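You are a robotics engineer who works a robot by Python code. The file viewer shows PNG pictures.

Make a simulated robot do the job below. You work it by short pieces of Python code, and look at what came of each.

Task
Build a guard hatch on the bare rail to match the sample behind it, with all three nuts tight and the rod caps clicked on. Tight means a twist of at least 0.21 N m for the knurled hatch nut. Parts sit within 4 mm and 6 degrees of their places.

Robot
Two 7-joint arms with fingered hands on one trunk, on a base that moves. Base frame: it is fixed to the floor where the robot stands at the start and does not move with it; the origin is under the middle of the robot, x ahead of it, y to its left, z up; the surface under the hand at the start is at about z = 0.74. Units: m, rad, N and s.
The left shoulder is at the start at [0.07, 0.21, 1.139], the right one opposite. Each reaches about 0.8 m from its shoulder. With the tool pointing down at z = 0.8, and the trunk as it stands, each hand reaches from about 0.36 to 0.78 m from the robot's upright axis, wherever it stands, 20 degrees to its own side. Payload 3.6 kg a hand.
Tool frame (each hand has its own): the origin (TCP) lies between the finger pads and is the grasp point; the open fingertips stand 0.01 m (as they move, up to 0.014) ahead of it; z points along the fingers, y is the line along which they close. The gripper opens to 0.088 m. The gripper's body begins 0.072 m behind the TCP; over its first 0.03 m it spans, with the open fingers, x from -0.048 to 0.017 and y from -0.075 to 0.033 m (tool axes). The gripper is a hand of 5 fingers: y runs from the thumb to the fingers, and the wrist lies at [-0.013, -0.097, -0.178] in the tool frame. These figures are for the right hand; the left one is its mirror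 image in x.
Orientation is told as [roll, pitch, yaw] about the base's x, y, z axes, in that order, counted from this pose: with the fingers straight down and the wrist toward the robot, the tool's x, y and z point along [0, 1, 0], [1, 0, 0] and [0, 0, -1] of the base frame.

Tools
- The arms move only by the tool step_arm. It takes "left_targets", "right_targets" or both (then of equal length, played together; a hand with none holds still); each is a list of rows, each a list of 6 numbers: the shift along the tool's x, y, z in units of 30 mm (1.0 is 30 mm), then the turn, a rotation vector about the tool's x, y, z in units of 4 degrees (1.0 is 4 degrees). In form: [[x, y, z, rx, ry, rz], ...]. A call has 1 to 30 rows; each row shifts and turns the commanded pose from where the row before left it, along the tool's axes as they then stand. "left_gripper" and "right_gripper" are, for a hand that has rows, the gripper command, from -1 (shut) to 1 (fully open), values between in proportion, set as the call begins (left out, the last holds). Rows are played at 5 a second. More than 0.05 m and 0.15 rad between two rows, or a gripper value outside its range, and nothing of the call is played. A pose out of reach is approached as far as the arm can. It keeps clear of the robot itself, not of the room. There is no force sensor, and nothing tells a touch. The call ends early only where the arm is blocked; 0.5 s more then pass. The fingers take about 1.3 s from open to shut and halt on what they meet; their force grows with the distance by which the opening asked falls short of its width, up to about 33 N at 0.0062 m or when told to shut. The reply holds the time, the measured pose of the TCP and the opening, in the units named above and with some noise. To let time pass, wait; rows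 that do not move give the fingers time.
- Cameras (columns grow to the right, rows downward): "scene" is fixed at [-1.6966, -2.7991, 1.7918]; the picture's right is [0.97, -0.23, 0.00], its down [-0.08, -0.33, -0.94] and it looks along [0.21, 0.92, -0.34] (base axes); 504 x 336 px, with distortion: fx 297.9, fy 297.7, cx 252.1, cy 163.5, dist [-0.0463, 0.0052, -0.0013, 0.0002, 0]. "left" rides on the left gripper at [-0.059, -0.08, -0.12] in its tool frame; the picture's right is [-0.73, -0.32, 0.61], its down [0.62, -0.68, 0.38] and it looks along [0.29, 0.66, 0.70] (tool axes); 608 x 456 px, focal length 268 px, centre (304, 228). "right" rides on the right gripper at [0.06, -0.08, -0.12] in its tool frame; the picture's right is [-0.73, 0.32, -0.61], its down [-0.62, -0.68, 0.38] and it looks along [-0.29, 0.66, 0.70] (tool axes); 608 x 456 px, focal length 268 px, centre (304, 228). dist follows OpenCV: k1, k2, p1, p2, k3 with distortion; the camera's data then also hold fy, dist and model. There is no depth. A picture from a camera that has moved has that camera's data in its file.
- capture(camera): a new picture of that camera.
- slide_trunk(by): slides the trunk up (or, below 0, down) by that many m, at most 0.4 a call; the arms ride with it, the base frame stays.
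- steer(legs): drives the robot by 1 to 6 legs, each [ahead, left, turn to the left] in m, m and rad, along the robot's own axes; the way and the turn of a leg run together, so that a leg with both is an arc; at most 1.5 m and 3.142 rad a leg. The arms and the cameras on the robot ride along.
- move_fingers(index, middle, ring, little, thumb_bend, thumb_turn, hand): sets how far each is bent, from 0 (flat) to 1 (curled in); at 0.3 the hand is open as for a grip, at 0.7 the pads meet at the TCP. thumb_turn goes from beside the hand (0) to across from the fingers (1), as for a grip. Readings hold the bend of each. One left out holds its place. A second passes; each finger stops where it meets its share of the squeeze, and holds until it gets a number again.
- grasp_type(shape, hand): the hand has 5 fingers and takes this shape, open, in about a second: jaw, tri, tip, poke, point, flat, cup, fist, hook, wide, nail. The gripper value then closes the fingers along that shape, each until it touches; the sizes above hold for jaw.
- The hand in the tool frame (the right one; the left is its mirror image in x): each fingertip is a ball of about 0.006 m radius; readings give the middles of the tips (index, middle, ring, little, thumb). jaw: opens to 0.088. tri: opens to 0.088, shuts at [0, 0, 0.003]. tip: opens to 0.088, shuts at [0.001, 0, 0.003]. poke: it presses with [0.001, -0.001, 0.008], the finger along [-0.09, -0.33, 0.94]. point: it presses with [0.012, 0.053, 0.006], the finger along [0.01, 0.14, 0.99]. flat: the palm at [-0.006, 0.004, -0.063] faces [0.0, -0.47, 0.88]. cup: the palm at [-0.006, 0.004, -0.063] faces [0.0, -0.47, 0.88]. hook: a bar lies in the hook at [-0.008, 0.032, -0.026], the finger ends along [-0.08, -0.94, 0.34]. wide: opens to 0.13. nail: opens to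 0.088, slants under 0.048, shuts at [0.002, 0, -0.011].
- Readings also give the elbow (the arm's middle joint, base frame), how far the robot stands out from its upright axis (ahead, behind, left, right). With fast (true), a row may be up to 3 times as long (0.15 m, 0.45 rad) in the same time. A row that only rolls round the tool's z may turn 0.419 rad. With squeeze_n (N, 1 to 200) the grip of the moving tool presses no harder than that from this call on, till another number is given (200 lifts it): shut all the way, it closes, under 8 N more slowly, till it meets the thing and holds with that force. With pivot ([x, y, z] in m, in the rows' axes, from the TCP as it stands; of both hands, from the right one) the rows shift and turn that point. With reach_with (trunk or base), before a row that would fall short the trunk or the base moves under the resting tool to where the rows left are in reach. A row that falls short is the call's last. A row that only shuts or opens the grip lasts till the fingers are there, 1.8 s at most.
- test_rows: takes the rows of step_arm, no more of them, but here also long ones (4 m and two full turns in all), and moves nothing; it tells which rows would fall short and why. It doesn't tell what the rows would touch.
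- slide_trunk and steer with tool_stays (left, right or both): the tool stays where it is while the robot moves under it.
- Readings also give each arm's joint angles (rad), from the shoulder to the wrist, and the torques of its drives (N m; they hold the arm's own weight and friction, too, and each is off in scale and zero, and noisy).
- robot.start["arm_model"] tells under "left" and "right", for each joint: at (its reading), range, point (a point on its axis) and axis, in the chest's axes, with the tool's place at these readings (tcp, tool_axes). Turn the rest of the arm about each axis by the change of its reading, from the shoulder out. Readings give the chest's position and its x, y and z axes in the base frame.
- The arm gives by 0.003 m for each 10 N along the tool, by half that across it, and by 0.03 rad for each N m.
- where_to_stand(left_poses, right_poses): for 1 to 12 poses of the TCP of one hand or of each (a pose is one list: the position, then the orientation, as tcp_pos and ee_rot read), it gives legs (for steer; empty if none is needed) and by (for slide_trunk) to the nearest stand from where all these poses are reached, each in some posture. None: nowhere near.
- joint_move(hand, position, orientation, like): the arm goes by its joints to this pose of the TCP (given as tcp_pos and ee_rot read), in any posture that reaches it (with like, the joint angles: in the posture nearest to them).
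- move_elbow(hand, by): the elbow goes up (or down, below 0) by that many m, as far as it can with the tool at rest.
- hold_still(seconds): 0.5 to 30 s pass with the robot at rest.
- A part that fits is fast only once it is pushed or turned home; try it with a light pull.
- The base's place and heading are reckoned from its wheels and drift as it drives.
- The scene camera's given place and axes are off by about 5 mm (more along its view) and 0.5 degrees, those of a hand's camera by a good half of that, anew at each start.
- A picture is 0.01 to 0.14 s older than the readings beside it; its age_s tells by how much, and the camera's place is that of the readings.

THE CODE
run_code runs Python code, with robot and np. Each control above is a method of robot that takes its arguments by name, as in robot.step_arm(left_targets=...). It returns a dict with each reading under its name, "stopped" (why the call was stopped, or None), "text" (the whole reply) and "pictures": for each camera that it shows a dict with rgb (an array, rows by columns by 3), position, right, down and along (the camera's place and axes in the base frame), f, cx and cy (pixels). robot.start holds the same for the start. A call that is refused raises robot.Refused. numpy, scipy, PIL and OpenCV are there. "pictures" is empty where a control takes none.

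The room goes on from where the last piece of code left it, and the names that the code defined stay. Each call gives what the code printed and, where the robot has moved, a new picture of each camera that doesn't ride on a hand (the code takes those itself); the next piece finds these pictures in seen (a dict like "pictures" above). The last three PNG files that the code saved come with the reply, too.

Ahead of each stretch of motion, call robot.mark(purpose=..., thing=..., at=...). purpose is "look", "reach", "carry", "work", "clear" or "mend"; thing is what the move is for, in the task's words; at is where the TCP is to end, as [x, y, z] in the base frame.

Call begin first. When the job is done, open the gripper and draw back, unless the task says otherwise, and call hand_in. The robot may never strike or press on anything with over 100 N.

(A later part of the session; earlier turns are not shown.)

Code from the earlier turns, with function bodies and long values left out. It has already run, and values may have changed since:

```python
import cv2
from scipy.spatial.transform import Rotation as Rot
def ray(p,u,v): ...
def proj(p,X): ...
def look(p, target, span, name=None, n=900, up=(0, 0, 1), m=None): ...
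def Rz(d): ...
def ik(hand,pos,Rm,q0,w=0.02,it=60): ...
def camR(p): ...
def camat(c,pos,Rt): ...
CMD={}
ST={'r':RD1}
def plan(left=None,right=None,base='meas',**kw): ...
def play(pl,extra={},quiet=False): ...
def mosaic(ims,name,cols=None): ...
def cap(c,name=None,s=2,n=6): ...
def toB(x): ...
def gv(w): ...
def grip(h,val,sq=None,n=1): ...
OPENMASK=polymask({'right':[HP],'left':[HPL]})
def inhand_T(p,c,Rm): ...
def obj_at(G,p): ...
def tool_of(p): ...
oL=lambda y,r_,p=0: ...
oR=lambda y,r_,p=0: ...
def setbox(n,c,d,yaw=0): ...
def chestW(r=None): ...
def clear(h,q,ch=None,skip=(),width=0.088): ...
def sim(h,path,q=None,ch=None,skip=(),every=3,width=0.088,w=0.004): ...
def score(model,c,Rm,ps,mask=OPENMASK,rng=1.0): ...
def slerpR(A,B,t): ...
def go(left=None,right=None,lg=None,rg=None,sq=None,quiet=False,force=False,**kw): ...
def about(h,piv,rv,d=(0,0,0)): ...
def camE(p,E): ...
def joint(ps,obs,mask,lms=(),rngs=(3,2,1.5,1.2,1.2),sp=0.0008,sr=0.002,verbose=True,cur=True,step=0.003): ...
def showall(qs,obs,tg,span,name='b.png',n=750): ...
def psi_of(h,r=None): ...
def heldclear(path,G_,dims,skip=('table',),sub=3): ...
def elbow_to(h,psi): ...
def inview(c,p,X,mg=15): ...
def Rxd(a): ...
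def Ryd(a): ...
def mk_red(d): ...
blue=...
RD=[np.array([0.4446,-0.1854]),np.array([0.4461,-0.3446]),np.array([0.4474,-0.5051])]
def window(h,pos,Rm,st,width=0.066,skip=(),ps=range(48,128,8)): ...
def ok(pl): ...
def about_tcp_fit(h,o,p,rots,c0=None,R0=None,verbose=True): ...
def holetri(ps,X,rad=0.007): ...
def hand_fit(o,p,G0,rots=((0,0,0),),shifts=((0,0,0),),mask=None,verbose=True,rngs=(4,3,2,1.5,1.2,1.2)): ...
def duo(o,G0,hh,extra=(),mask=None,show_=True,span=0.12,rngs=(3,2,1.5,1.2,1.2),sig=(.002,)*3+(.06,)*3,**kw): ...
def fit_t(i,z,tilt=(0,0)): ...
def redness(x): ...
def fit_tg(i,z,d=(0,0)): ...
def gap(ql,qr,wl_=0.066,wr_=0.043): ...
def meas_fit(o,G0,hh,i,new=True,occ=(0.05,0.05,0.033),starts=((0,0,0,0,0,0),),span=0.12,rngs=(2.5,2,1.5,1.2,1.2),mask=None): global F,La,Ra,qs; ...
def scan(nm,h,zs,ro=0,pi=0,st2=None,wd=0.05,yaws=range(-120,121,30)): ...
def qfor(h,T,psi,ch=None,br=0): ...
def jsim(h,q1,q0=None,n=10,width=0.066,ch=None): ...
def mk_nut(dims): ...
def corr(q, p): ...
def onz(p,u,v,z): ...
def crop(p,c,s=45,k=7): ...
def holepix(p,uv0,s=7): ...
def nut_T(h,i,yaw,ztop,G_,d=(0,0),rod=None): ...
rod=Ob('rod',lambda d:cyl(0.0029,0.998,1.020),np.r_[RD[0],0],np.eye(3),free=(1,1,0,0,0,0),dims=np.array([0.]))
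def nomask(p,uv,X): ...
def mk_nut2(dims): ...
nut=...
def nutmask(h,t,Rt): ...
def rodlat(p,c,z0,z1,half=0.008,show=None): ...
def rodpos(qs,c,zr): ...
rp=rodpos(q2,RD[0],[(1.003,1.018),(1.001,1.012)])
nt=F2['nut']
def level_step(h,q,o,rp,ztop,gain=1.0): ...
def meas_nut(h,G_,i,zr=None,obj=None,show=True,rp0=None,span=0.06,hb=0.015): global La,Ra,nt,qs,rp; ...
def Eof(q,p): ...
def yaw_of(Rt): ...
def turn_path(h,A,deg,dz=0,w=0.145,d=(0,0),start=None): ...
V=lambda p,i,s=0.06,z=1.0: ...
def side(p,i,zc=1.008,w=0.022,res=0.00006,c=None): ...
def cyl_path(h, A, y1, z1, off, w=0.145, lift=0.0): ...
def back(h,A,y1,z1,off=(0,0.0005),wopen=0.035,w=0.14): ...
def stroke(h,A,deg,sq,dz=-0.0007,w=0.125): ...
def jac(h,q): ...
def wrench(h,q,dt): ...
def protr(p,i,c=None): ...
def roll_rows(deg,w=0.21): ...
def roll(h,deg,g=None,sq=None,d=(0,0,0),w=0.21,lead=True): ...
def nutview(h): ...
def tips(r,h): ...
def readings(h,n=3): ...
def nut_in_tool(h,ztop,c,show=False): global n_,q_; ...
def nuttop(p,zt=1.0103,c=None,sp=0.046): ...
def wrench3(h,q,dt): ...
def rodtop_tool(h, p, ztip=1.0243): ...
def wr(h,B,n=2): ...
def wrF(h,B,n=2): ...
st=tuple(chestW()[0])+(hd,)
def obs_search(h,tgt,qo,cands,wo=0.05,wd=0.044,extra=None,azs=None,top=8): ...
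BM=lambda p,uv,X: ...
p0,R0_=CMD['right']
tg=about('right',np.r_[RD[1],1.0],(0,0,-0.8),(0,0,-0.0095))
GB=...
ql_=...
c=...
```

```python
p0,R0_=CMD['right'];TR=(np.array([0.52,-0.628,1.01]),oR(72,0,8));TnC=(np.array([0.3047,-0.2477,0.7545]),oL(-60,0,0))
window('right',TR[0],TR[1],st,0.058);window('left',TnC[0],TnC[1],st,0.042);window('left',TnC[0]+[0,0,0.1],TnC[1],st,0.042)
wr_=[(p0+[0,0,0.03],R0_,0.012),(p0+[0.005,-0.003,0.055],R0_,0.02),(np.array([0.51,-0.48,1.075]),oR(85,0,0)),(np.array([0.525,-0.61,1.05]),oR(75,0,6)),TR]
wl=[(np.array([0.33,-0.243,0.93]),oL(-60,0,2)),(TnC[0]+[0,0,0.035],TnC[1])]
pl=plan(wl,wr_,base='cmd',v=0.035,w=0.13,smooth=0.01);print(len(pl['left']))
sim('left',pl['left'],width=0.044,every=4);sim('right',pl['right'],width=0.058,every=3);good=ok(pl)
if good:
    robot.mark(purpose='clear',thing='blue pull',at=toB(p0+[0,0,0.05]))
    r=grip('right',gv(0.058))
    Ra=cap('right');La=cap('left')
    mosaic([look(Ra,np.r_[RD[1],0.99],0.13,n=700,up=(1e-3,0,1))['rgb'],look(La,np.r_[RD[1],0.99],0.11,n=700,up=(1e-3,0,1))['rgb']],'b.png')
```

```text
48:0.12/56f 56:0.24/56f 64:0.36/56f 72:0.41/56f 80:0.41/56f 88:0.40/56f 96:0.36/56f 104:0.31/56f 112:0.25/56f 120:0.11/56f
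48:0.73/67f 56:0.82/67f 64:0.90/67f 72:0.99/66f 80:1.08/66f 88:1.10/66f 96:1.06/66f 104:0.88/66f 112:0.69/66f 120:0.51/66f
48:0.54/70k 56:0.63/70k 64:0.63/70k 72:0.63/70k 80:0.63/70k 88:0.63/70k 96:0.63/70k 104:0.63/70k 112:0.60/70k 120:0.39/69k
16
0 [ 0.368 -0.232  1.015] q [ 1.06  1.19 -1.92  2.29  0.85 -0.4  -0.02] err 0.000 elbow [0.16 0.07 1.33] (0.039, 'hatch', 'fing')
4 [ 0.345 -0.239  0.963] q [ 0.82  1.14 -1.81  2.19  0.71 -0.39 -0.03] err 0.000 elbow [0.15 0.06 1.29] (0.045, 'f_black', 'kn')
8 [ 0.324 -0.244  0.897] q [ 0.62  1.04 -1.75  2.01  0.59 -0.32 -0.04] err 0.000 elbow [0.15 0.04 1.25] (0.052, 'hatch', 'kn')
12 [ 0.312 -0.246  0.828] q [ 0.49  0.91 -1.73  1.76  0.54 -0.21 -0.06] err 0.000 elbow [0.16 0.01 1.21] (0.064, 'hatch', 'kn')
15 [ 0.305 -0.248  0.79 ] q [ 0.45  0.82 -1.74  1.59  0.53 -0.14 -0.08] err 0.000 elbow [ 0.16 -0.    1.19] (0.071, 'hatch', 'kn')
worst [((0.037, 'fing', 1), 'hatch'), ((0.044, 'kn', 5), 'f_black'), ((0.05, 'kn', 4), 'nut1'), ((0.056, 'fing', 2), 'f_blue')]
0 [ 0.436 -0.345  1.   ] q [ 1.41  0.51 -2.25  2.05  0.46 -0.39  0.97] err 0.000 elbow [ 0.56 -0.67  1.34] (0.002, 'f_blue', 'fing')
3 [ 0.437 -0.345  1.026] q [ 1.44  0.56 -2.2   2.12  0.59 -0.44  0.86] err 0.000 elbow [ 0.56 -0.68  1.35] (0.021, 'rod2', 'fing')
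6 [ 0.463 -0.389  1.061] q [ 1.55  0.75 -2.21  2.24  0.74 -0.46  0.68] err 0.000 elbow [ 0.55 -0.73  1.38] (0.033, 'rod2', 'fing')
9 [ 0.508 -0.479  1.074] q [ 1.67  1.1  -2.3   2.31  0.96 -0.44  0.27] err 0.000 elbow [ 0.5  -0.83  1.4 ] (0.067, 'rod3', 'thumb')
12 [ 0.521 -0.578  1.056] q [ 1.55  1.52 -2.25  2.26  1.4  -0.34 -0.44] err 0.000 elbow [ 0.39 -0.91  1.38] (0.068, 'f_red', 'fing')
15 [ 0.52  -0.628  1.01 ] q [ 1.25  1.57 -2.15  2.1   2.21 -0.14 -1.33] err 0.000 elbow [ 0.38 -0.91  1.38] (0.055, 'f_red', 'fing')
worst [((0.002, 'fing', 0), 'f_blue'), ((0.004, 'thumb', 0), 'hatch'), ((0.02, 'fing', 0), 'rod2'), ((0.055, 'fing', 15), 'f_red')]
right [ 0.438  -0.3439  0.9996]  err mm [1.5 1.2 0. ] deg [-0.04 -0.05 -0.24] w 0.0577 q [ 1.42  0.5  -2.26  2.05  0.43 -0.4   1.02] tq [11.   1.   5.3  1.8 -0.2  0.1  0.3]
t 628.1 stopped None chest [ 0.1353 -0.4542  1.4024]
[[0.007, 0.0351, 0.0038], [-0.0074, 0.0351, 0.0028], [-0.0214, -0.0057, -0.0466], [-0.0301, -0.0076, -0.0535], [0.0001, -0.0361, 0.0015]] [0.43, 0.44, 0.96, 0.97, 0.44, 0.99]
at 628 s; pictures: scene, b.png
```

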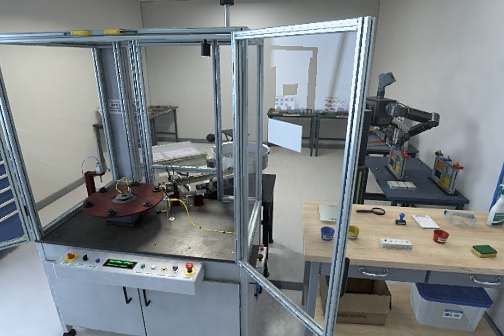

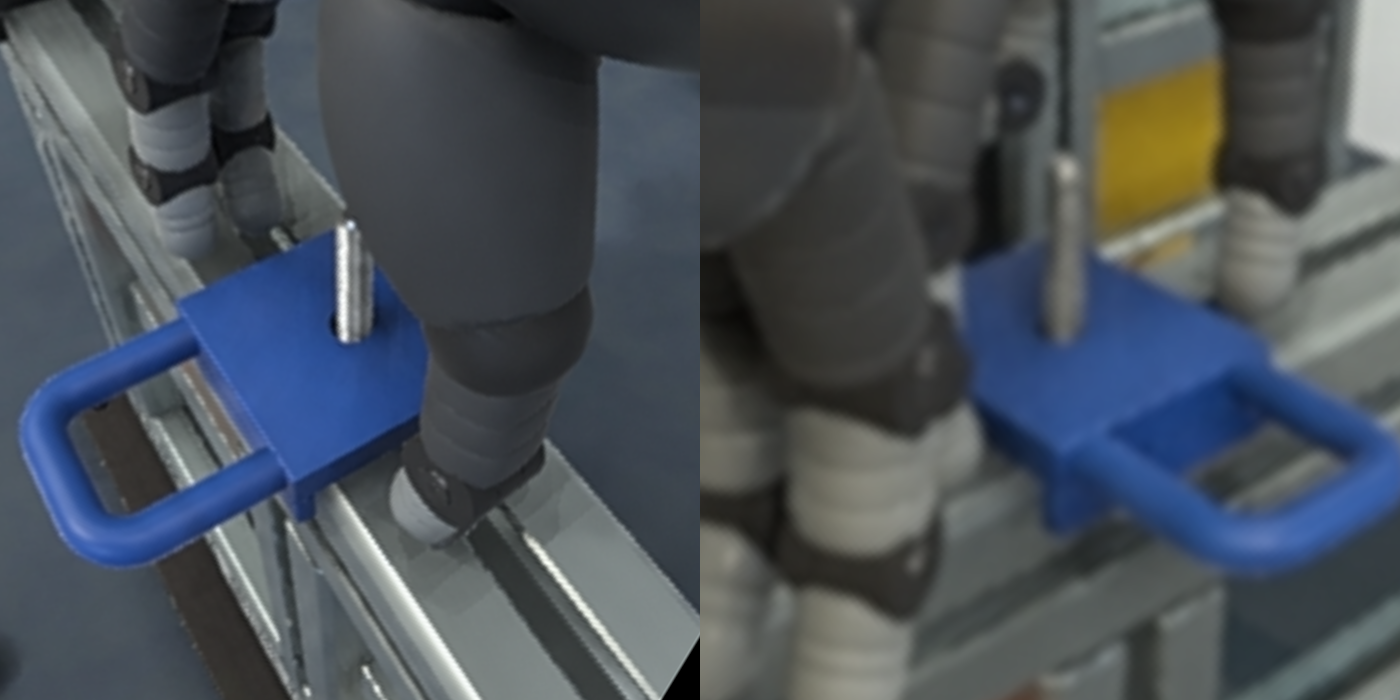

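```python
def simq(h,path,q=None,ch=None):
    q=np.array(ST['r'][h+'_joint angles']) if q is None else q;cp_,cR=ch or chestW();Q=[]
    for p,Rm in path:
        q,err,mg,pts=ik(h,cR.T@(p-cp_),cR.T@Rm,q,w=0.004,it=8);Q.append(q)
    return np.array(Q)
for y,ro,pi in[(55,0,0),(60,0,-5),(50,0,5),(90,0,0),(70,-10,0),(70,12,0)]:
    T=(np.array([0.52,-0.628,1.01]),oR(y,ro,pi));w_=wr_[:3]+[(np.array([0.525,-0.61,1.05]),slerpR(wr_[2][1],T[1],0.8)),T]
    Q=simq('right',plan(None,w_,base='cmd',v=0.035,w=0.13)['right']);print(y,ro,pi,Q[-1].round(2),'q6',Q[:,5].max().round(2),inview('right',camat('right',*T),np.r_[RD[2],1.04]),proj(camat('right',*T),np.r_[RD[2],1.02]).round(),clear('right',Q[-1],width=0.058)[0])
for y in(-25,-35,-85):
    w_=[(np.array([0.33,-0.243,0.93]),oL((y-57)/2,0,0)),(TnC[0]+[0,0,0.035],oL(y,0,0)),(TnC[0],oL(y,0,0))];Q=simq('left',plan(w_,None,base='cmd',v=0.035,w=0.13)['left']);print(y,Q[-1].round(2),Q[:,5].max().round(2))
```

```text
55 0 0 [ 1.15  1.56 -2.04  2.24  0.4  -0.32  0.7 ] q6 -0.32 True [170.  55.] (0.064, 'f_red', 'fing')
60 0 -5 [ 1.21  1.53 -2.04  2.23  0.76 -0.41  0.33] q6 -0.39 True [193.  49.] (0.061, 'f_red', 'fing')
50 0 5 [ 1.11  1.58 -2.07  2.25 -0.14 -0.31  1.25] q6 -0.3 True [147.  59.] (0.067, 'f_red', 'fing')
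90 0 0 [ 1.31  1.5  -2.1   2.06  1.89 -0.45 -1.16] q6 -0.39 True [289.  94.] (0.046, 'f_red', 'fing')
70 -10 0 [ 1.16  1.56 -2.07  2.25  0.36 -0.3   0.43] q6 -0.3 True [246.  46.] (0.055, 'f_red', 'fing')
70 12 0 [ 1.27  1.5  -2.08  2.03  1.99 -0.39 -0.87] q6 -0.39 True [215.  93.] (0.056, 'f_red', 'fing')
-25 [-0.04  0.7  -1.2   1.49 -0.51 -0.3   1.04] -0.3
-35 [ 0.04  0.72 -1.28  1.47 -0.29 -0.21  0.76] -0.21
-85 [ 0.51  0.67 -1.77  1.32  1.87 -0.35 -1.7 ] -0.04
at 628 s; pictures: none, as the robot has not moved
```

```python
TR=(np.array([0.512,-0.63,1.005]),oR(62,0,-3));TnC=(TnC[0],oL(-25,0,0))
wr_=wr_[:3]+[(np.array([0.52,-0.61,1.05]),oR(66,0,-3)),TR]
wl=[(np.array([0.33,-0.243,0.93]),oL(-40,0,0)),(TnC[0]+[0,0,0.03],TnC[1])]
pl=plan(wl,wr_,base='cmd',v=0.035,w=0.13,smooth=0.01)
sim('left',pl['left'],width=0.044,every=0);sim('right',pl['right'],width=0.058,every=0)
if ok(pl):
    robot.mark(purpose='reach',thing='knurled nut',at=toB(TnC[0]))
    r=play(pl);print(psi_of('left'),psi_of('right'))
    La=cap('left');Ra=cap('right')
    qs,F=joint([La],[nut.copy(c=np.array([0.3047,-0.2477,0.7555]),R=np.eye(3),free=(1,1,0,0,0,0),sig=(.004,)*3+(.05,)*3)],OPENMASK,[],rngs=(6,4,3,2,1.5,1.2),cur=False,step=0.002,sp=0.0003,sr=0.001)
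    nb=F['nut'];t,Rt=tool_of(La);print('in tool',Rt.T@(nb.c-t))
    showall(qs,[nb],nb.c,0.08,n=600,name='a.png')
    mosaic([look(Ra,np.r_[RD[2],1.0],0.12,n=700,up=(1e-3,0,1))['rgb']],'b.png')
```

```text
worst [((0.036, 'fing', 2), 'hatch'), ((0.043, 'kn', 4), 'f_black'), ((0.049, 'kn', 4), 'nut1'), ((0.056, 'fing', 2), 'f_blue')]
worst [((0.002, 'fing', 0), 'f_blue'), ((0.004, 'thumb', 0), 'hatch'), ((0.02, 'fing', 0), 'rod2'), ((0.053, 'fing', 14), 'f_red')]
left [ 0.3075 -0.2474  0.786 ]  err mm [2.8 0.3 1.5] deg [ 0.12 -0.09  0.26] w 0.0442 q [ 0.04  0.79 -1.32  1.66 -0.48 -0.41  1.09] tq [ 2.4  6.1  1.3  2.3  0.   0.2 -0.1]
right [ 0.5109 -0.627   1.0032]  err mm [-1.1  3.  -1.8] deg [ 0.03 -0.02 -0.35] w 0.0575 q [ 1.68  1.53 -2.58  2.24  0.61 -0.34  0.44] tq [ 3.6 -0.9  4.6  2.2 -0.2  0.1  0.3]
t 632.4 stopped None chest [ 0.136  -0.4554  1.4016]
(0, 80, 0.86) (0, 119, 0.16)
E mm/mrad [[-0.0, -0.0, -0.0, 0.1, -0.1, 0.0]] lm []
  nut [ 0.303  -0.2473  0.7555] rpy [0. 0. 0.] dims [13.4 10.   3.   9.3 15. ] n [93]
in tool [-0.0019 -0.0042  0.0305]
at 632 s; pictures: scene, a.png, b.png
```

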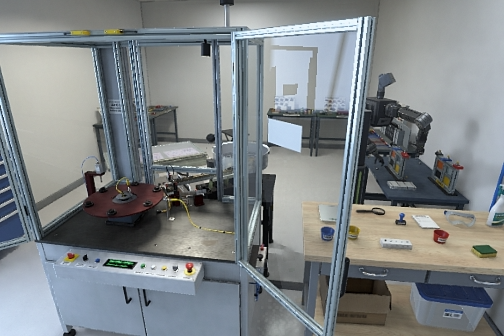

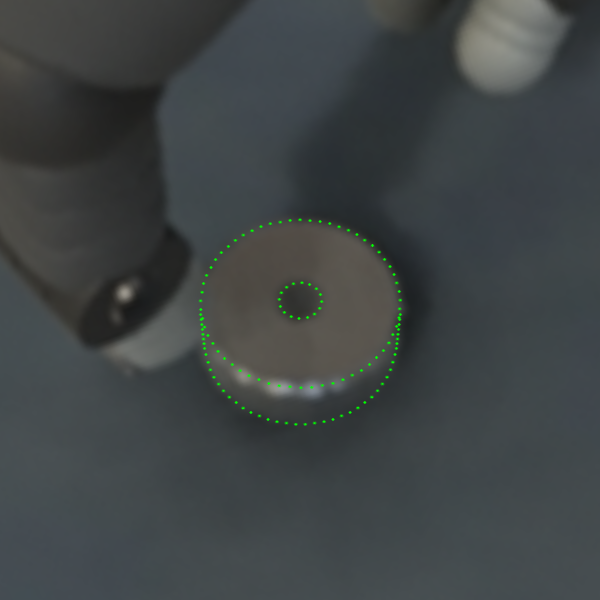

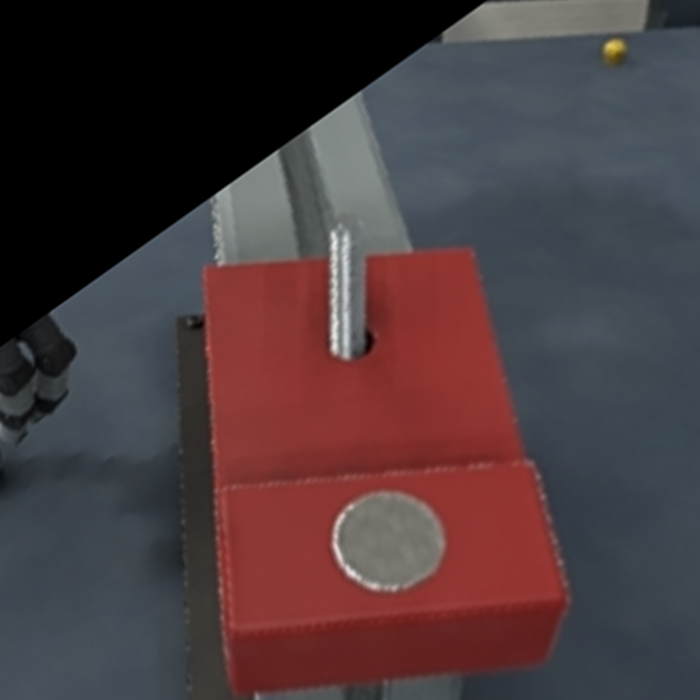

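```python
p0,R0_=CMD['left'];d=nb.c-t+[0,0,-0.0025]+Rt@np.array([0.0003,0,0])
r=go(left=[(p0+d*[1,1,0.45],R0_),(p0+d,R0_)],base='cmd',v=0.011,smooth=0.004)
La=cap('left')
qs,F=joint([La],[nut.copy(c=nb.c,R=np.eye(3),free=(1,1,0,0,0,0),sig=(.004,)*3+(.05,)*3)],OPENMASK,[],rngs=(4,3,2,1.5,1.2),cur=False,step=0.002,sp=0.0003,sr=0.001)
nb=F['nut'];t,Rt=tool_of(La);print('in tool',Rt.T@(nb.c-t),r['left_fingertips'])
showall(qs,[nb],nb.c,0.08,n=600,name='a.png')
```

```text
left [ 0.3041 -0.2483  0.7524]  err mm [ 3.9 -1.   0.9] deg [ 0.16 -0.14  0.13] w 0.0442 q [-0.02  0.71 -1.24  1.49 -0.58 -0.31  1.13] tq [ 1.1  5.   1.3  2.   0.   0.3 -0.1]
t 633.9 stopped None chest [ 0.136  -0.4555  1.4016]
E mm/mrad [[-0.0, 0.0, -0.0, 0.0, -0.1, -0.0]] lm []
  nut [ 0.3032 -0.2487  0.7555] rpy [0. 0. 0.] dims [13.4 10.   3.   9.3 15. ] n [83]
in tool [-0.0007 -0.0007 -0.0031] [[-0.0078, 0.0274, 0.0043], [0.0083, 0.0273, 0.0021], [0.0214, -0.0057, -0.0468], [0.03, -0.0072, -0.0518], [0.0006, -0.0289, 0.0015]]
at 634 s; pictures: scene, a.png
```

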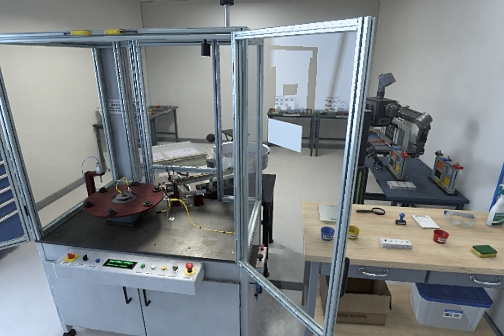

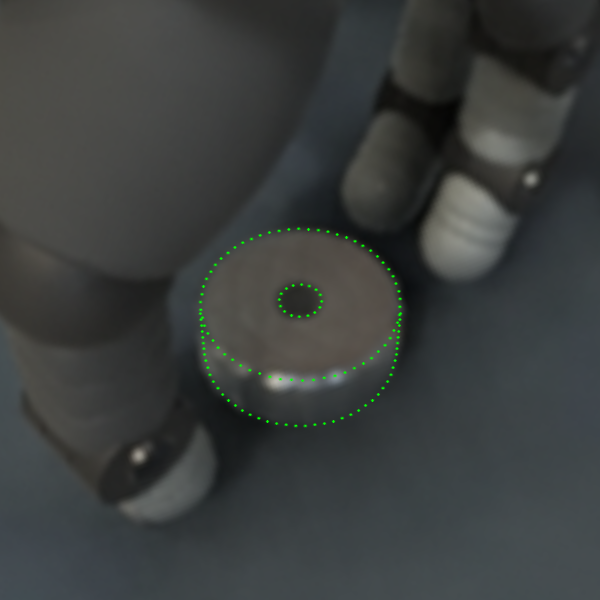

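```python
r=grip('left',-1,sq=5)
La=cap('left');t,Rt=tool_of(La)
qs,F=joint([La],[nut.copy(c=nb.c,R=np.eye(3),free=(1,1,0,0,0,0))],nutmask('left',t,Rt),[],rngs=(4,3,2,1.5,1.2),cur=False,step=0.002,sp=0.0003,sr=0.001)
GN=inhand_T(La,F['nut'].c,np.eye(3));print('in tool',GN[0]);showall(qs,[F['nut']],nb.c,0.08,n=600,name='a.png')
TL=nut_T('left',2,-27,1.047,GN);p0,R0_=CMD['left']
wl=[(p0+[0,0,0.02],R0_,0.01),(np.array([0.31,-0.27,0.90]),R0_),(np.array([0.335,-0.36,1.05]),oL(-27,0,0)),(TL[0]+[-0.025,0.02,0.022],TL[1]),(TL[0]+[0,0,0.008],TL[1],0.015),(TL[0],TL[1],0.008)]
wr_=[(np.array([0.512,-0.63,1.008]),oR(64,0,4))]
pl=plan(wl,wr_,base='cmd',v=0.035,w=0.13,smooth=0.01);qq=sim('left',pl['left'],width=0.03,every=3);print(simq('right',pl['right'])[-1].round(2),gap(qq,np.array(r['right_joint angles']),0.03,0.058),ok(pl))
```

```text
left [ 0.304  -0.2483  0.7525]  err mm [ 3.8 -1.   1. ] deg [ 0.18 -0.14  0.12] w 0.0197 q [-0.02  0.71 -1.24  1.49 -0.58 -0.32  1.13] tq [ 1.9  5.1  1.   2.4  0.1  0.2 -0.1]
t 635.7 stopped None chest [ 0.136  -0.4555  1.4016]
[[-0.0079, 0.0146, 0.0044], [0.0064, 0.0163, 0.0028], [0.0205, -0.0069, -0.0495], [0.0303, -0.0075, -0.0547], [-0.0004, -0.0194, 0.0026]] [0.62, 0.61, 0.98, 0.99, 0.59, 1.0]
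E mm/mrad [[-0.0, -0.0, 0.0, 0.1, -0.0, 0.0]] lm []
  nut [ 0.3022 -0.2477  0.7555] rpy [0. 0. 0.] dims [13.4 10.   3.   9.3 15. ] n [59]
in tool [-0.0001 -0.0019 -0.003 ]
0 [ 0.3   -0.247  0.752] q [-0.03  0.7  -1.24  1.48 -0.59 -0.3   1.14] err 0.000 elbow [ 0.08 -0.06  1.15] (0.057, 'table', 'th')
3 [ 0.301 -0.249  0.778] q [ 0.    0.78 -1.29  1.62 -0.51 -0.39  1.1 ] err 0.000 elbow [ 0.08 -0.04  1.16] (0.076, 'plate', 'fing')
6 [ 0.308 -0.265  0.874] q [ 0.1   0.94 -1.39  2.05 -0.3  -0.66  0.96] err 0.000 elbow [ 0.09 -0.    1.2 ] (0.077, 'f_blue', 'kn')
9 [ 0.32  -0.308  0.963] q [ 0.19  0.92 -1.41  2.36 -0.14 -0.99  0.83] err 0.000 elbow [ 0.1 -0.   1.2] (0.038, 'f_blue', 'fing')
12 [ 0.336 -0.359  1.045] q [ 0.27  0.7  -1.38  2.51 -0.02 -1.4   0.73] err 0.020 elbow [ 0.15 -0.04  1.16] (0.035, 'f_blue', 'fing')
15 [ 0.391 -0.439  1.06 ] q [ 0.39  0.32 -1.38  2.36  0.04 -1.41  0.72] err 0.050 elbow [ 0.23 -0.13  1.13] (0.063, 'rod3', 'fing')
18 [ 0.437 -0.496  1.059] q [ 0.61  0.12 -1.49  2.11  0.16 -1.41  0.88] err 0.039 elbow [ 0.3  -0.17  1.15] (0.044, 'rod3', 'thumb')
21 [ 0.449 -0.506  1.044] q [ 0.78  0.09 -1.62  2.01  0.23 -1.41  1.04] err 0.011 elbow [ 0.34 -0.16  1.18] (0.019, 'rod3', 'thumb')
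worst [((0.019, 'thumb', 21), 'rod3'), ((0.031, 'fing', 10), 'f_blue'), ((0.037, 'thumb', 21), 'f_red'), ((0.052, 'thumb', 21), 'hatch')]
left hand would fall short: row 12 (row 12: joint 4 at its end (1 is at the shoulder); short by 0.032 m and 0.0 rad; another posture of the arm reaches the last pose; with reach_with the robot looks for a place from which the rows are in reach)
[ 0.7   1.59 -1.62  2.19  0.68 -0.14  0.29] (0.072, 'fing', 'fing') False
at 636 s; pictures: scene, a.png
```

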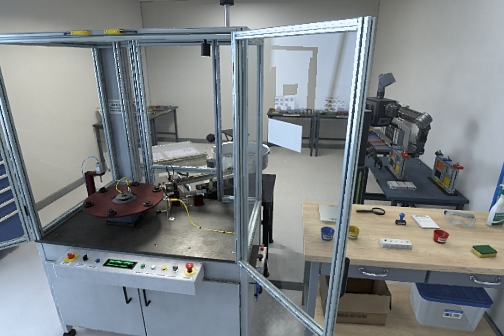

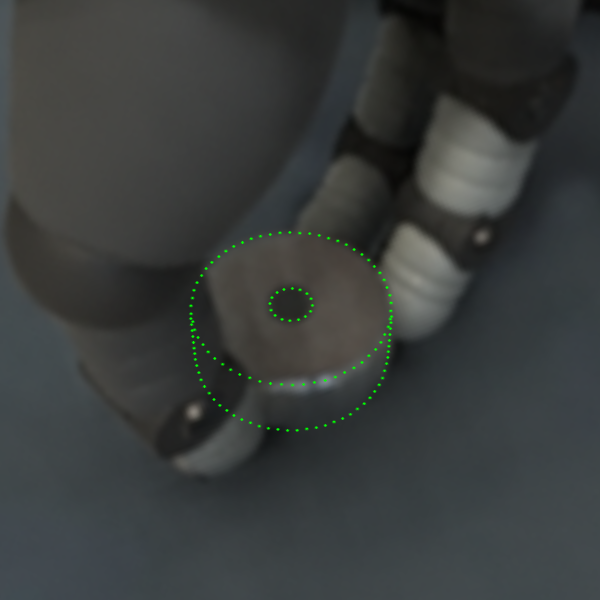

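```python
TL=nut_T('left',2,-40,1.047,GN)
wl=[(p0+[0,0,0.02],R0_,0.01),(np.array([0.33,-0.36,0.86]),oL(-35,0,0)),(np.array([0.365,-0.47,1.0]),oL(-50,0,0)),(np.array([0.385,-0.49,1.062]),oL(-50,0,0)),(TL[0]+[-0.008,0.002,0.012],TL[1],0.02),(TL[0],TL[1],0.008)]
wr_=[(np.array([0.512,-0.63,1.018]),oR(60,0,0))]
print(proj(camat('right',*wr_[0]),np.r_[RD[2],1.047]),proj(camat('right',*CMD['right']),np.r_[RD[2],1.047]))
pl=plan(wl,wr_,base='cmd',v=0.03,w=0.13,smooth=0.01);qq=sim('left',pl['left'],width=0.03,every=3);print(simq('right',pl['right'])[-1].round(2),gap(qq,np.array(r['right_joint angles']),0.03,0.058),ok(pl))
heldclear(pl['left'],(GN[0]+[0,0,0.0075],GN[1]),(0.027,0.027,0.015))
```

```text
[216.759   35.1319] [235.4905   9.5386]
0 [ 0.3   -0.247  0.752] q [-0.03  0.7  -1.24  1.48 -0.59 -0.3   1.14] err 0.000 elbow [ 0.08 -0.06  1.15] (0.057, 'table', 'th')
3 [ 0.302 -0.253  0.775] q [ 0.01  0.76 -1.3   1.61 -0.51 -0.39  1.09] err 0.000 elbow [ 0.08 -0.04  1.16] (0.074, 'plate', 'fing')
6 [ 0.319 -0.319  0.828] q [ 0.16  0.73 -1.47  1.83 -0.3  -0.62  0.89] err 0.000 elbow [ 0.12 -0.04  1.16] (0.064, 'hatch', 'kn')
9 [ 0.337 -0.381  0.886] q [ 0.28  0.64 -1.55  2.   -0.12 -0.84  0.71] err 0.000 elbow [ 0.15 -0.06  1.15] (0.018, 'f_blue', 'kn')
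12 [ 0.353 -0.434  0.954] q [ 0.4   0.5  -1.57  2.14  0.07 -1.07  0.57] err 0.000 elbow [ 0.2  -0.08  1.14] (0.038, 'hatch', 'kn')
15 [ 0.373 -0.478  1.025] q [ 0.52  0.32 -1.53  2.22  0.24 -1.3   0.52] err 0.000 elbow [ 0.26 -0.12  1.14] (0.031, 'f_red', 'fing')
18 [ 0.415 -0.498  1.059] q [ 0.66  0.19 -1.51  2.15  0.32 -1.4   0.65] err 0.000 elbow [ 0.3  -0.14  1.16] (0.029, 'rod3', 'fing')
21 [ 0.448 -0.506  1.046] q [ 0.73  0.14 -1.54  2.02  0.33 -1.34  0.74] err 0.000 elbow [ 0.33 -0.15  1.17] (0.02, 'rod3', 'thumb')
22 [ 0.449 -0.506  1.044] q [ 0.75  0.14 -1.56  2.01  0.34 -1.32  0.76] err 0.000 elbow [ 0.33 -0.15  1.18] (0.017, 'rod3', 'thumb')
worst [((0.005, 'kn', 10), 'f_blue'), ((0.017, 'thumb', 22), 'rod3'), ((0.031, 'fing', 14), 'f_red'), ((0.034, 'kn', 11), 'hatch')]
[ 0.74  1.6  -1.61  2.26  0.62 -0.29  0.42] (0.077, 'fing', 'fing') True
held [((0.007, 22.0), 'rod3'), ((0.0289, 22.0), 'f_red'), ((0.0423, 14.666666666666666), 'hatch'), ((0.0622, 11.666666666666666), 'f_blue')]
at 636 s; pictures: scene
```

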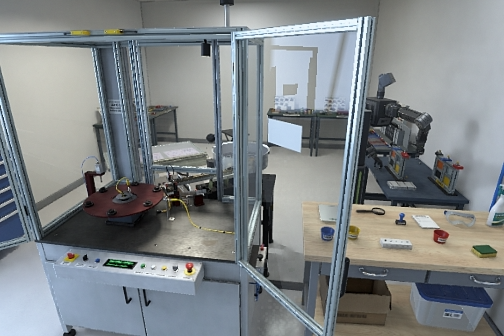

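```python
wl=[(p0+[0,0,0.02],R0_,0.01),(np.array([0.312,-0.40,0.83]),oL(-35,0,0)),(np.array([0.345,-0.485,0.96]),oL(-50,0,0)),(np.array([0.385,-0.50,1.062]),oL(-50,0,0)),(TL[0]+[-0.008,0.002,0.012],TL[1],0.02),(TL[0],TL[1],0.008)]
pl=plan(wl,wr_,base='cmd',v=0.03,w=0.13,smooth=0.01);qq=sim('left',pl['left'],width=0.03,every=0);print(len(pl['left']))
W_=min(clear('left',q,width=0.03,skip=('rod3',))[0] for q in simq('left',pl['left']));print(W_)
E0=[np.zeros(6),np.zeros(6)]
if W_[0]>0.02 and ok(pl):
    robot.mark(purpose='carry',thing='knurled nut',at=toB(TL[0]))
    r=play(pl);print(r['left_fingertips'],psi_of('left'),psi_of('right'))
    Ra=cap('right',n=8);La=cap('left',n=8)
    mosaic([look(Ra,np.r_[RD[2],1.025],0.08,n=700,up=(1e-3,0,1))['rgb'],look(La,np.r_[RD[2],1.025],0.08,n=700,up=(1e-3,0,1))['rgb']],'b.png')
```

```text
worst [((0.017, 'thumb', 23), 'rod3'), ((0.032, 'fing', 16), 'f_red'), ((0.042, 'fing', 15), 'hatch'), ((0.047, 'palm', 11), 'f_blue')]
24
(0.032, 'f_red', 'fing')
left [ 0.4524 -0.5065  1.0455]  err mm [ 3.5 -0.2  1.5] deg [ 0.31 -0.28  0.34] w 0.0208 q [ 0.79  0.14 -1.58  2.02  0.35 -1.32  0.8 ] tq [ 7.4 -1.5  3.5  2.9 -0.1  0.4 -0.1]
right [ 0.5119 -0.6284  1.0167]  err mm [-0.1  1.6 -1.3] deg [ 0.18 -0.08 -0.32] w 0.0575 q [ 1.5   1.61 -2.36  2.28  0.61 -0.32  0.42] tq [ 3.4  1.4  4.5  2.5 -0.1  0.2  0.2]
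t 641.3 stopped None chest [ 0.1362 -0.4562  1.4001]
[[-0.0076, 0.0127, 0.003], [0.007, 0.0161, 0.0043], [0.0207, -0.0051, -0.0521], [0.0312, -0.0047, -0.0566], [-0.0002, -0.02, 0.0018]] (0, 56, 0.1) (2, 116, -0.14)
at 641 s; pictures: scene, b.png
```

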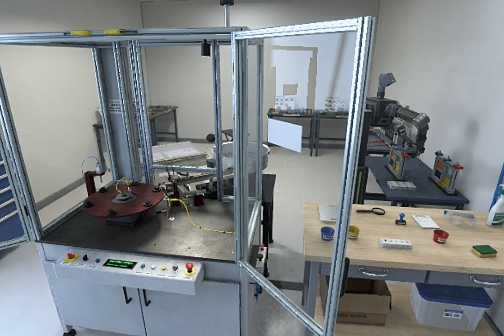

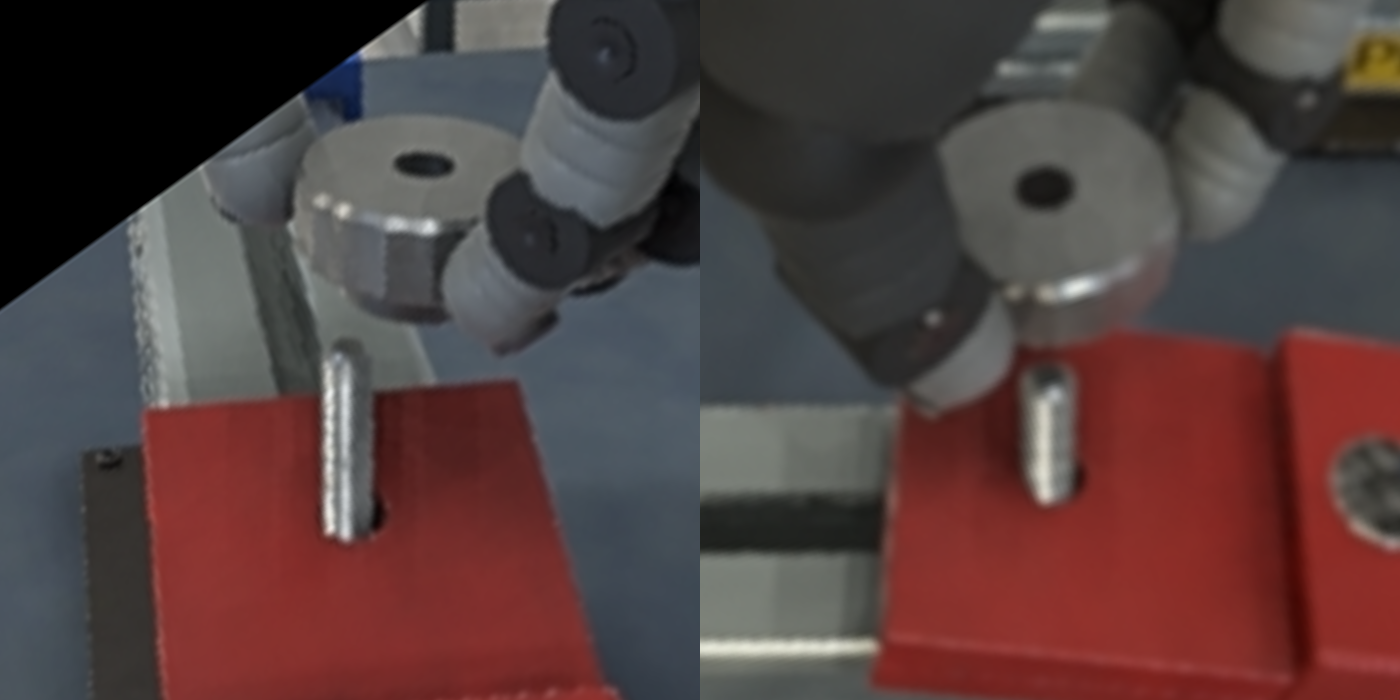

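```python
r=elbow_to('left',92)
p0,R0_=CMD['left']
r=go(left=[(p0+[-0.006,0,-0.001],R0_)],base='cmd',v=0.004)
Ra=cap('right',n=8);La=cap('left',n=8)
def reg_nut(h,G_,i,zt=None):
    # triangulate the bore's mouth, then shift the observer onto the holder's view of it
    global E0
    j=0 if h=='right' else 1;P=[Ra,La];c0,R0_=obj_at(G_,P[j]);return c0
c0=reg_nut('left',GN,2);print(c0,proj(Ra,c0),proj(La,c0))
mosaic([look(Ra,c0,0.06,n=600,up=(1e-3,0,1))['rgb'],look(La,c0,0.06,n=600,up=(1e-3,0,1))['rgb']],'a.png')
GN=meas_nut('left',GN,2)
```

```text
left [ 0.4524 -0.5067  1.0457]  err mm [ 3.4 -0.4  1.7] deg [ 0.25 -0.24  0.29] w 0.0216 q [ 1.3   0.03 -1.99  2.02  0.48 -1.1   1.34] tq [10.1 -0.7  4.1  0.7 -0.2  0.2 -0.1]
t 642.7 stopped None chest [ 0.137  -0.4574  1.4002]
(0, 92, 0.33)
left [ 0.4459 -0.5055  1.0444]  err mm [3.  0.7 1.4] deg [ 0.2  -0.21  0.22] w 0.0216 q [ 1.29  0.03 -2.    2.04  0.46 -1.11  1.34] tq [ 9.  -0.   4.2  1.3 -0.2  0.  -0. ]
t 643.6 stopped None chest [ 0.1369 -0.4574  1.4002]
[ 0.4444 -0.5044  1.0474] [209.6135  20.6833] [304.8093 284.4165]
nut [ 0.4448 -0.5044  1.0476] rpy [  2.66  -1.16 -14.96] dims [13.4 10.   3.   9.3 15. ] in tool [ 0.0001 -0.0017 -0.0031]
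rod lat [(np.float64(-0.6), 6.0), (np.float64(-0.5), 6.5)] -> [ 0.4469 -0.5046]
bottom off [-1.6  0.9] z 1.0326
at 644 s; pictures: scene, a.png, b.png
```

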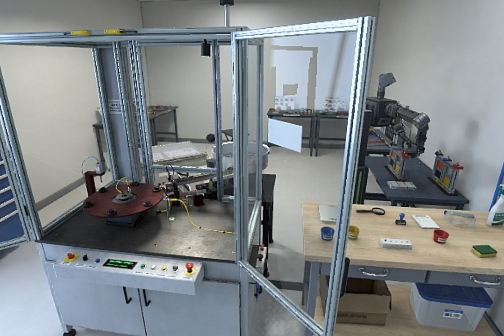

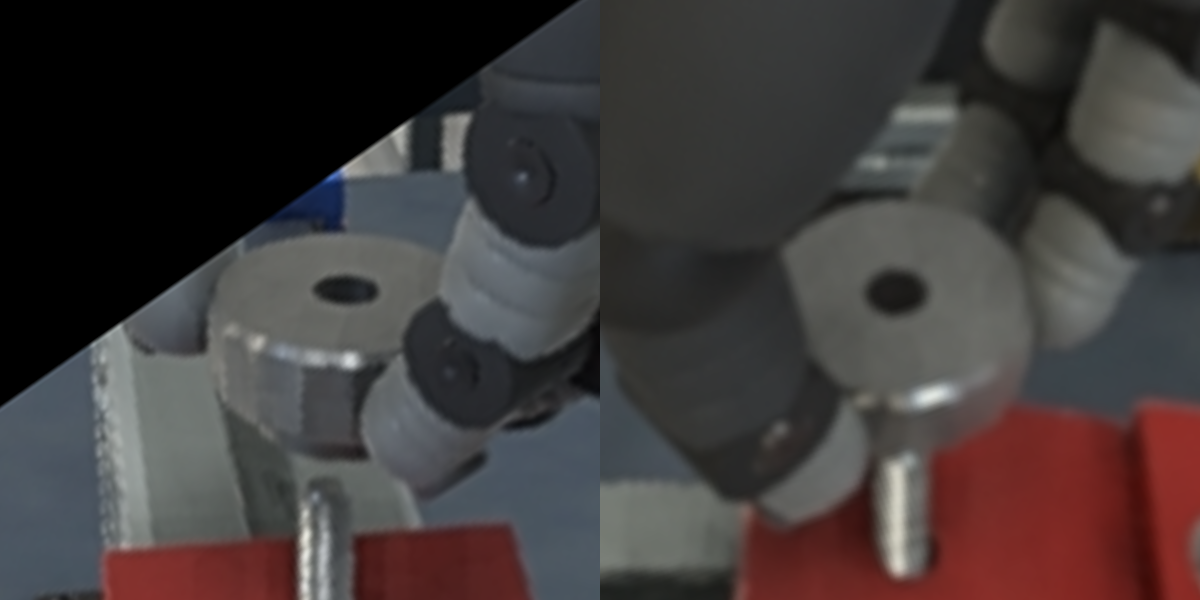

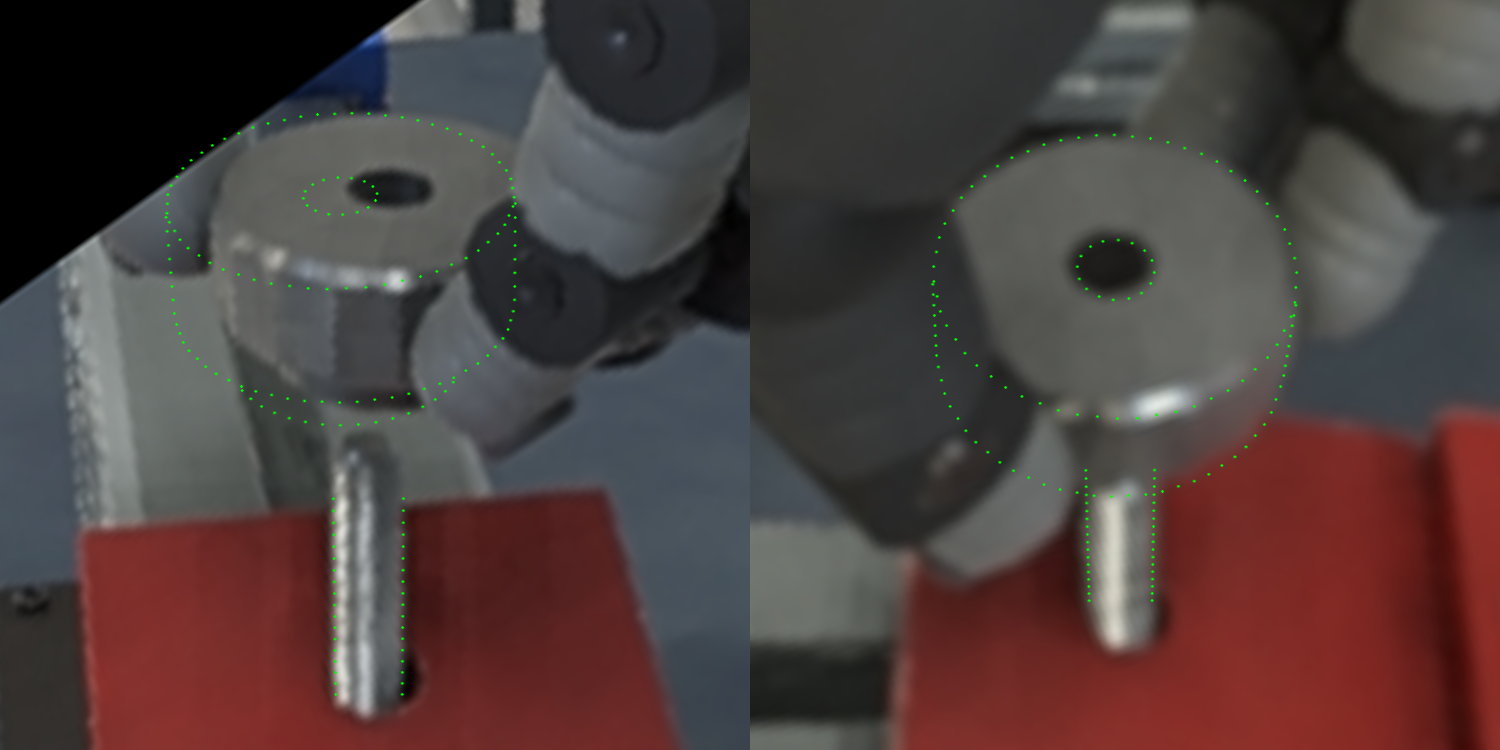

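```python
def bore(p,c0,rad=0.006):
    q=look(p,c0,0.03,n=300,up=(1e-3,0,1));g=gaussian_filter(q['rgb'].astype(float).mean(2),4) if 'gaussian_filter' in globals() else cv2.GaussianBlur(q['rgb'].astype(float).mean(2),(0,0),4)
    d=np.array(c0)-p['position'];el=np.arcsin(-d[2]/np.linalg.norm(d));yy,xx=np.mgrid[-60:61,-60:61];rr=np.hypot(xx,yy/np.sin(el))
    K=(rr<24)/(rr<24).sum()-((rr>36)&(rr<58))/((rr>36)&(rr<58)).sum();s=cv2.filter2D(g,-1,K);yy,xx=np.mgrid[:300,:300];s[np.hypot(xx-150,yy-150)>rad*1e4]=0
    v_,u_=np.unravel_index(s.argmin(),s.shape);return ray(q,u_,v_),s.min()
def register(h,G_):
    global E0
    j=0 if h=='right' else 1;P=[camE(p,E0[k]) for k,p in enumerate([Ra,La])];c0,R0_=obj_at(G_,P[j])
    dh,sh=bore(P[j],c0,0.004);ch=P[j]['position']+dh*np.linalg.norm(c0-P[j]['position']);do,so=bore(P[1-j],ch);o=P[1-j]['position'];dl=o+do*((ch-o)@do)-ch
    E0[j]=E0[j].copy();E0[j][:3]+=camR([Ra,La][j]).T@dl;print('register',(dl*1e3).round(1),round(sh),round(so))
    t,Rt=tool_of(P[j]);return (Rt.T@(ch-t),G_[1])
GN=register('left',GN);GN=meas_nut('left',GN,2)
```

```text
register [ 3.9 -0.4  0.5] -62 -60
nut [ 0.449  -0.5048  1.0479] rpy [  3.28  -0.3  -14.97] dims [13.4 10.   3.   9.3 15. ] in tool [ 0.0002 -0.0014 -0.0029]
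rod lat [(np.float64(-0.4), 6.0), (np.float64(-0.1), 5.9)] -> [ 0.447 -0.505]
bottom off [2.3 1.1] z 1.0329
at 644 s; pictures: b.png
```

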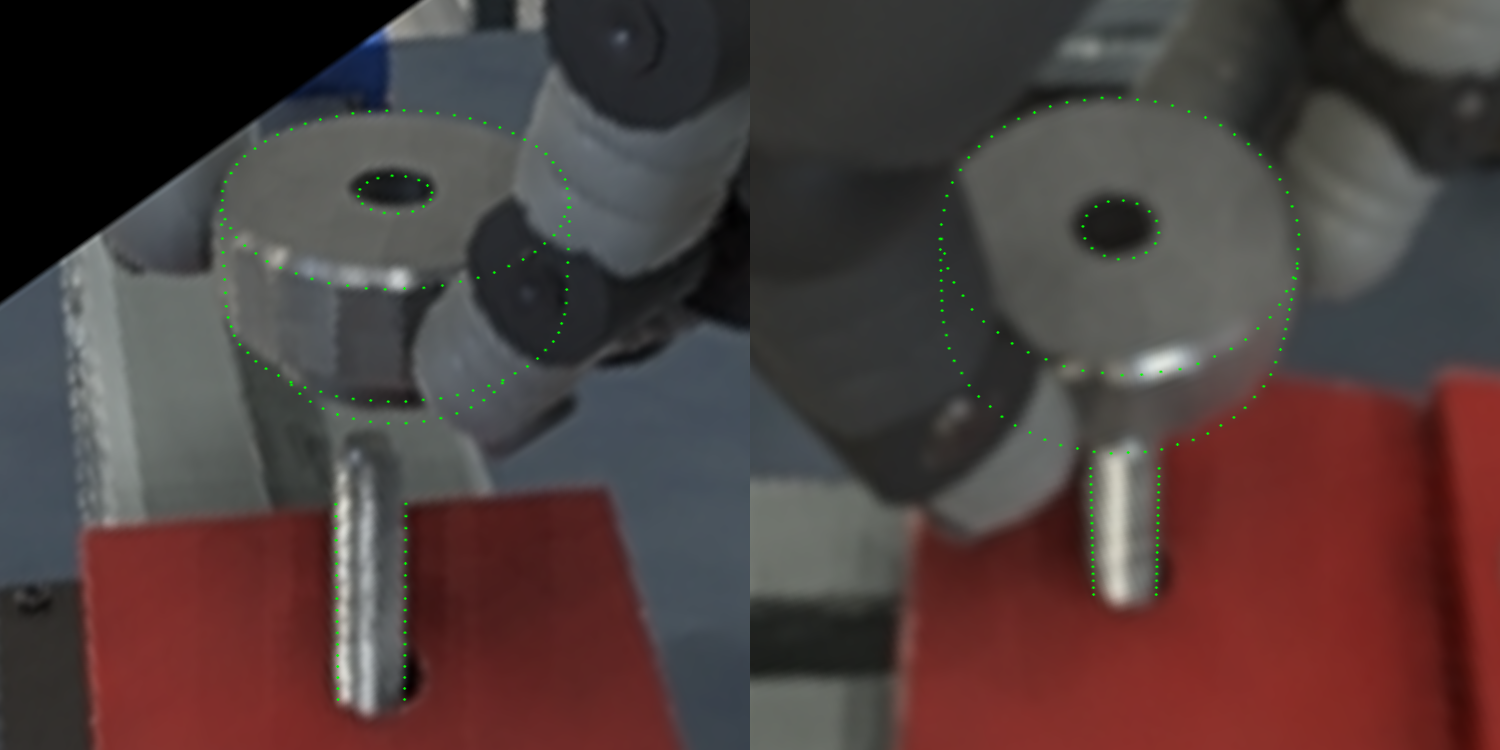

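```python
def meas_nut(h,G_,i,zr=None,obj=None,show=True,rp0=None,span=0.06,hb=0.015,new=True,tilts=((0,0),),mk=None):
    global Ra,La,qs,nt,rp
    obj=obj or nut
    if new: Ra=cap('right',n=8);La=cap('left',n=8)
    j=0 if h=='right' else 1;P=[camE(p,E0[k]) for k,p in enumerate([Ra,La])];t,Rt=tool_of(P[j]);mk=mk or nutmask(h,t,Rt)
    c0,R0_=obj_at(G_,P[j]);best=[]
    for a,b in tilts:
        q_,F_=joint(P,[obj.copy(c=c0,R=Rxd(a)@Ryd(b)@R0_,sig=(.001,)*3+(.06,)*3)],mk,[],rngs=(2.5,1.5,1.2,1.2) if len(tilts)==1 else (1.6,1.2,1.2),cur=False,step=0.0012,sp=0.0006,sr=0.002,verbose=False)
        o=F_[obj.name];best.append((score(o.model(),o.c,o.R,q_,mask=mk),q_,o))
    best.sort(key=lambda x:-x[0]);_,qs,nt=best[0]
    if len(best)>1: print([(round(b[0]),Rot.from_rotvec(np.cross([0,0,1],b[2].R[:,2])).as_rotvec(degrees=True)[:2].round(1).tolist()) for b in best[:5]])
    zb=nt.c[2]-hb;G2=inhand_T(qs[j],nt.c,nt.R);print(nt.c.round(4),'tilt',np.degrees(np.cross([0,0,1],nt.R[:,2]))[:2].round(1),'in tool',G2[0].round(4))
    if zr is not False:
        zz=[None,None];zz[j]=(1.002,min(1.014,nt.c[2]-0.031));zz[1-j]=(1.002,min(1.018,zb-0.006))
        rp=rodpos(qs,RD[i] if rp0 is None else rp0,zr or zz);print('bottom off',(((nt.c-nt.R[:,2]*hb)[:2]-rp)*1e3).round(1),'z %.4f'%zb)
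    if show: showall(qs,[rod.copy(c=np.r_[rp,0]),nt],np.r_[RD[i],nt.c[2]-0.016],span,n=750)
    return G2
GN=(register('left',GN)[0],tool_of(La)[1].T)
GN=meas_nut('left',GN,2,new=False,tilts=[(a,b) for a in(-7,-3.5,0) for b in(-3,1,5)])
```

```text
register [-0.2  0.1  0.2] -62 -59
[(76, [-0.4, 1.8]), (76, [-0.4, 1.8]), (75, [-0.4, 1.6]), (75, [-0.5, 1.6]), (75, [-0.4, 1.6])]
[ 0.4492 -0.5042  1.0481] tilt [-0.4  1.8] in tool [ 0.0009 -0.0013 -0.003 ]
rod lat [(np.float64(-0.4), 6.0), (np.float64(-0.2), 6.1)] -> [ 0.447  -0.5049]
bottom off [1.7 0.6] z 1.0331
at 644 s; pictures: b.png
```

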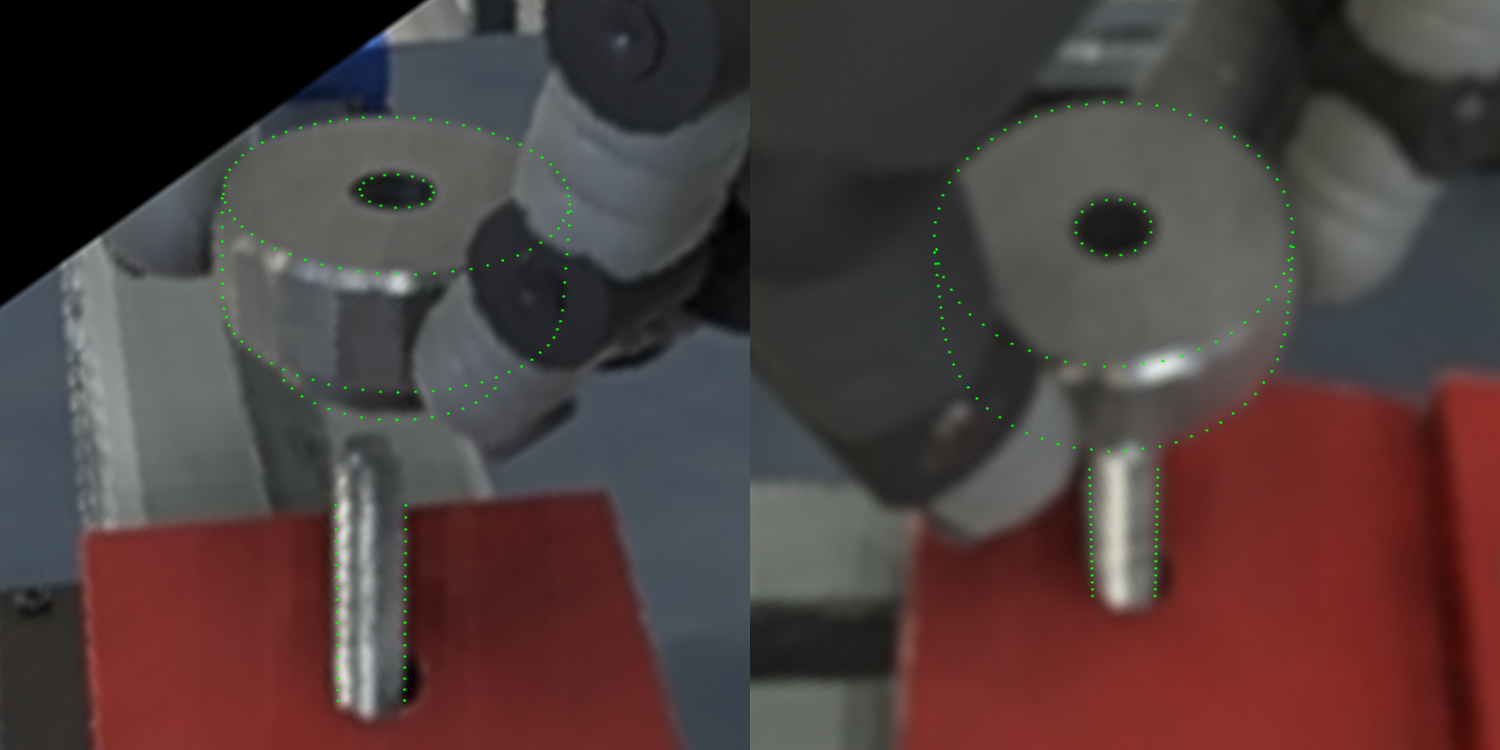

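```python
tg=level_step('left',qs[1],nt,rp,1.0412);print(tg[0]-CMD['left'][0])
r=go(left=[tg],base='cmd',v=0.003,w=0.04);print(r['left_fingertips'])
GN=meas_nut('left',GN,2,rp0=rp)
```

```text
[-0.0021 -0.0007 -0.0069]
left [ 0.4444 -0.5057  1.0372]  err mm [3.6 1.2 1. ] deg [ 0.22 -0.08  0.33] w 0.0216 q [ 1.27  0.02 -2.01  2.03  0.41 -1.14  1.36] tq [ 9.1 -0.6  4.   1.1 -0.2  0.  -0. ]
t 644.7 stopped None chest [ 0.137  -0.4575  1.4002]
[[-0.008, 0.0139, 0.0027], [0.0073, 0.016, 0.0031], [0.0206, -0.0035, -0.0523], [0.0309, -0.0056, -0.059], [0.0004, -0.0191, 0.0011]]
[ 0.4473 -0.5046  1.0408] tilt [-0.4  0.7] in tool [ 0.0009 -0.0013 -0.0029]
rod lat [(np.float64(0.5), 6.1), (np.float64(-0.6), 5.4)] -> [ 0.4477 -0.5044]
bottom off [-0.5 -0.3] z 1.0258
at 645 s; pictures: scene, b.png
```

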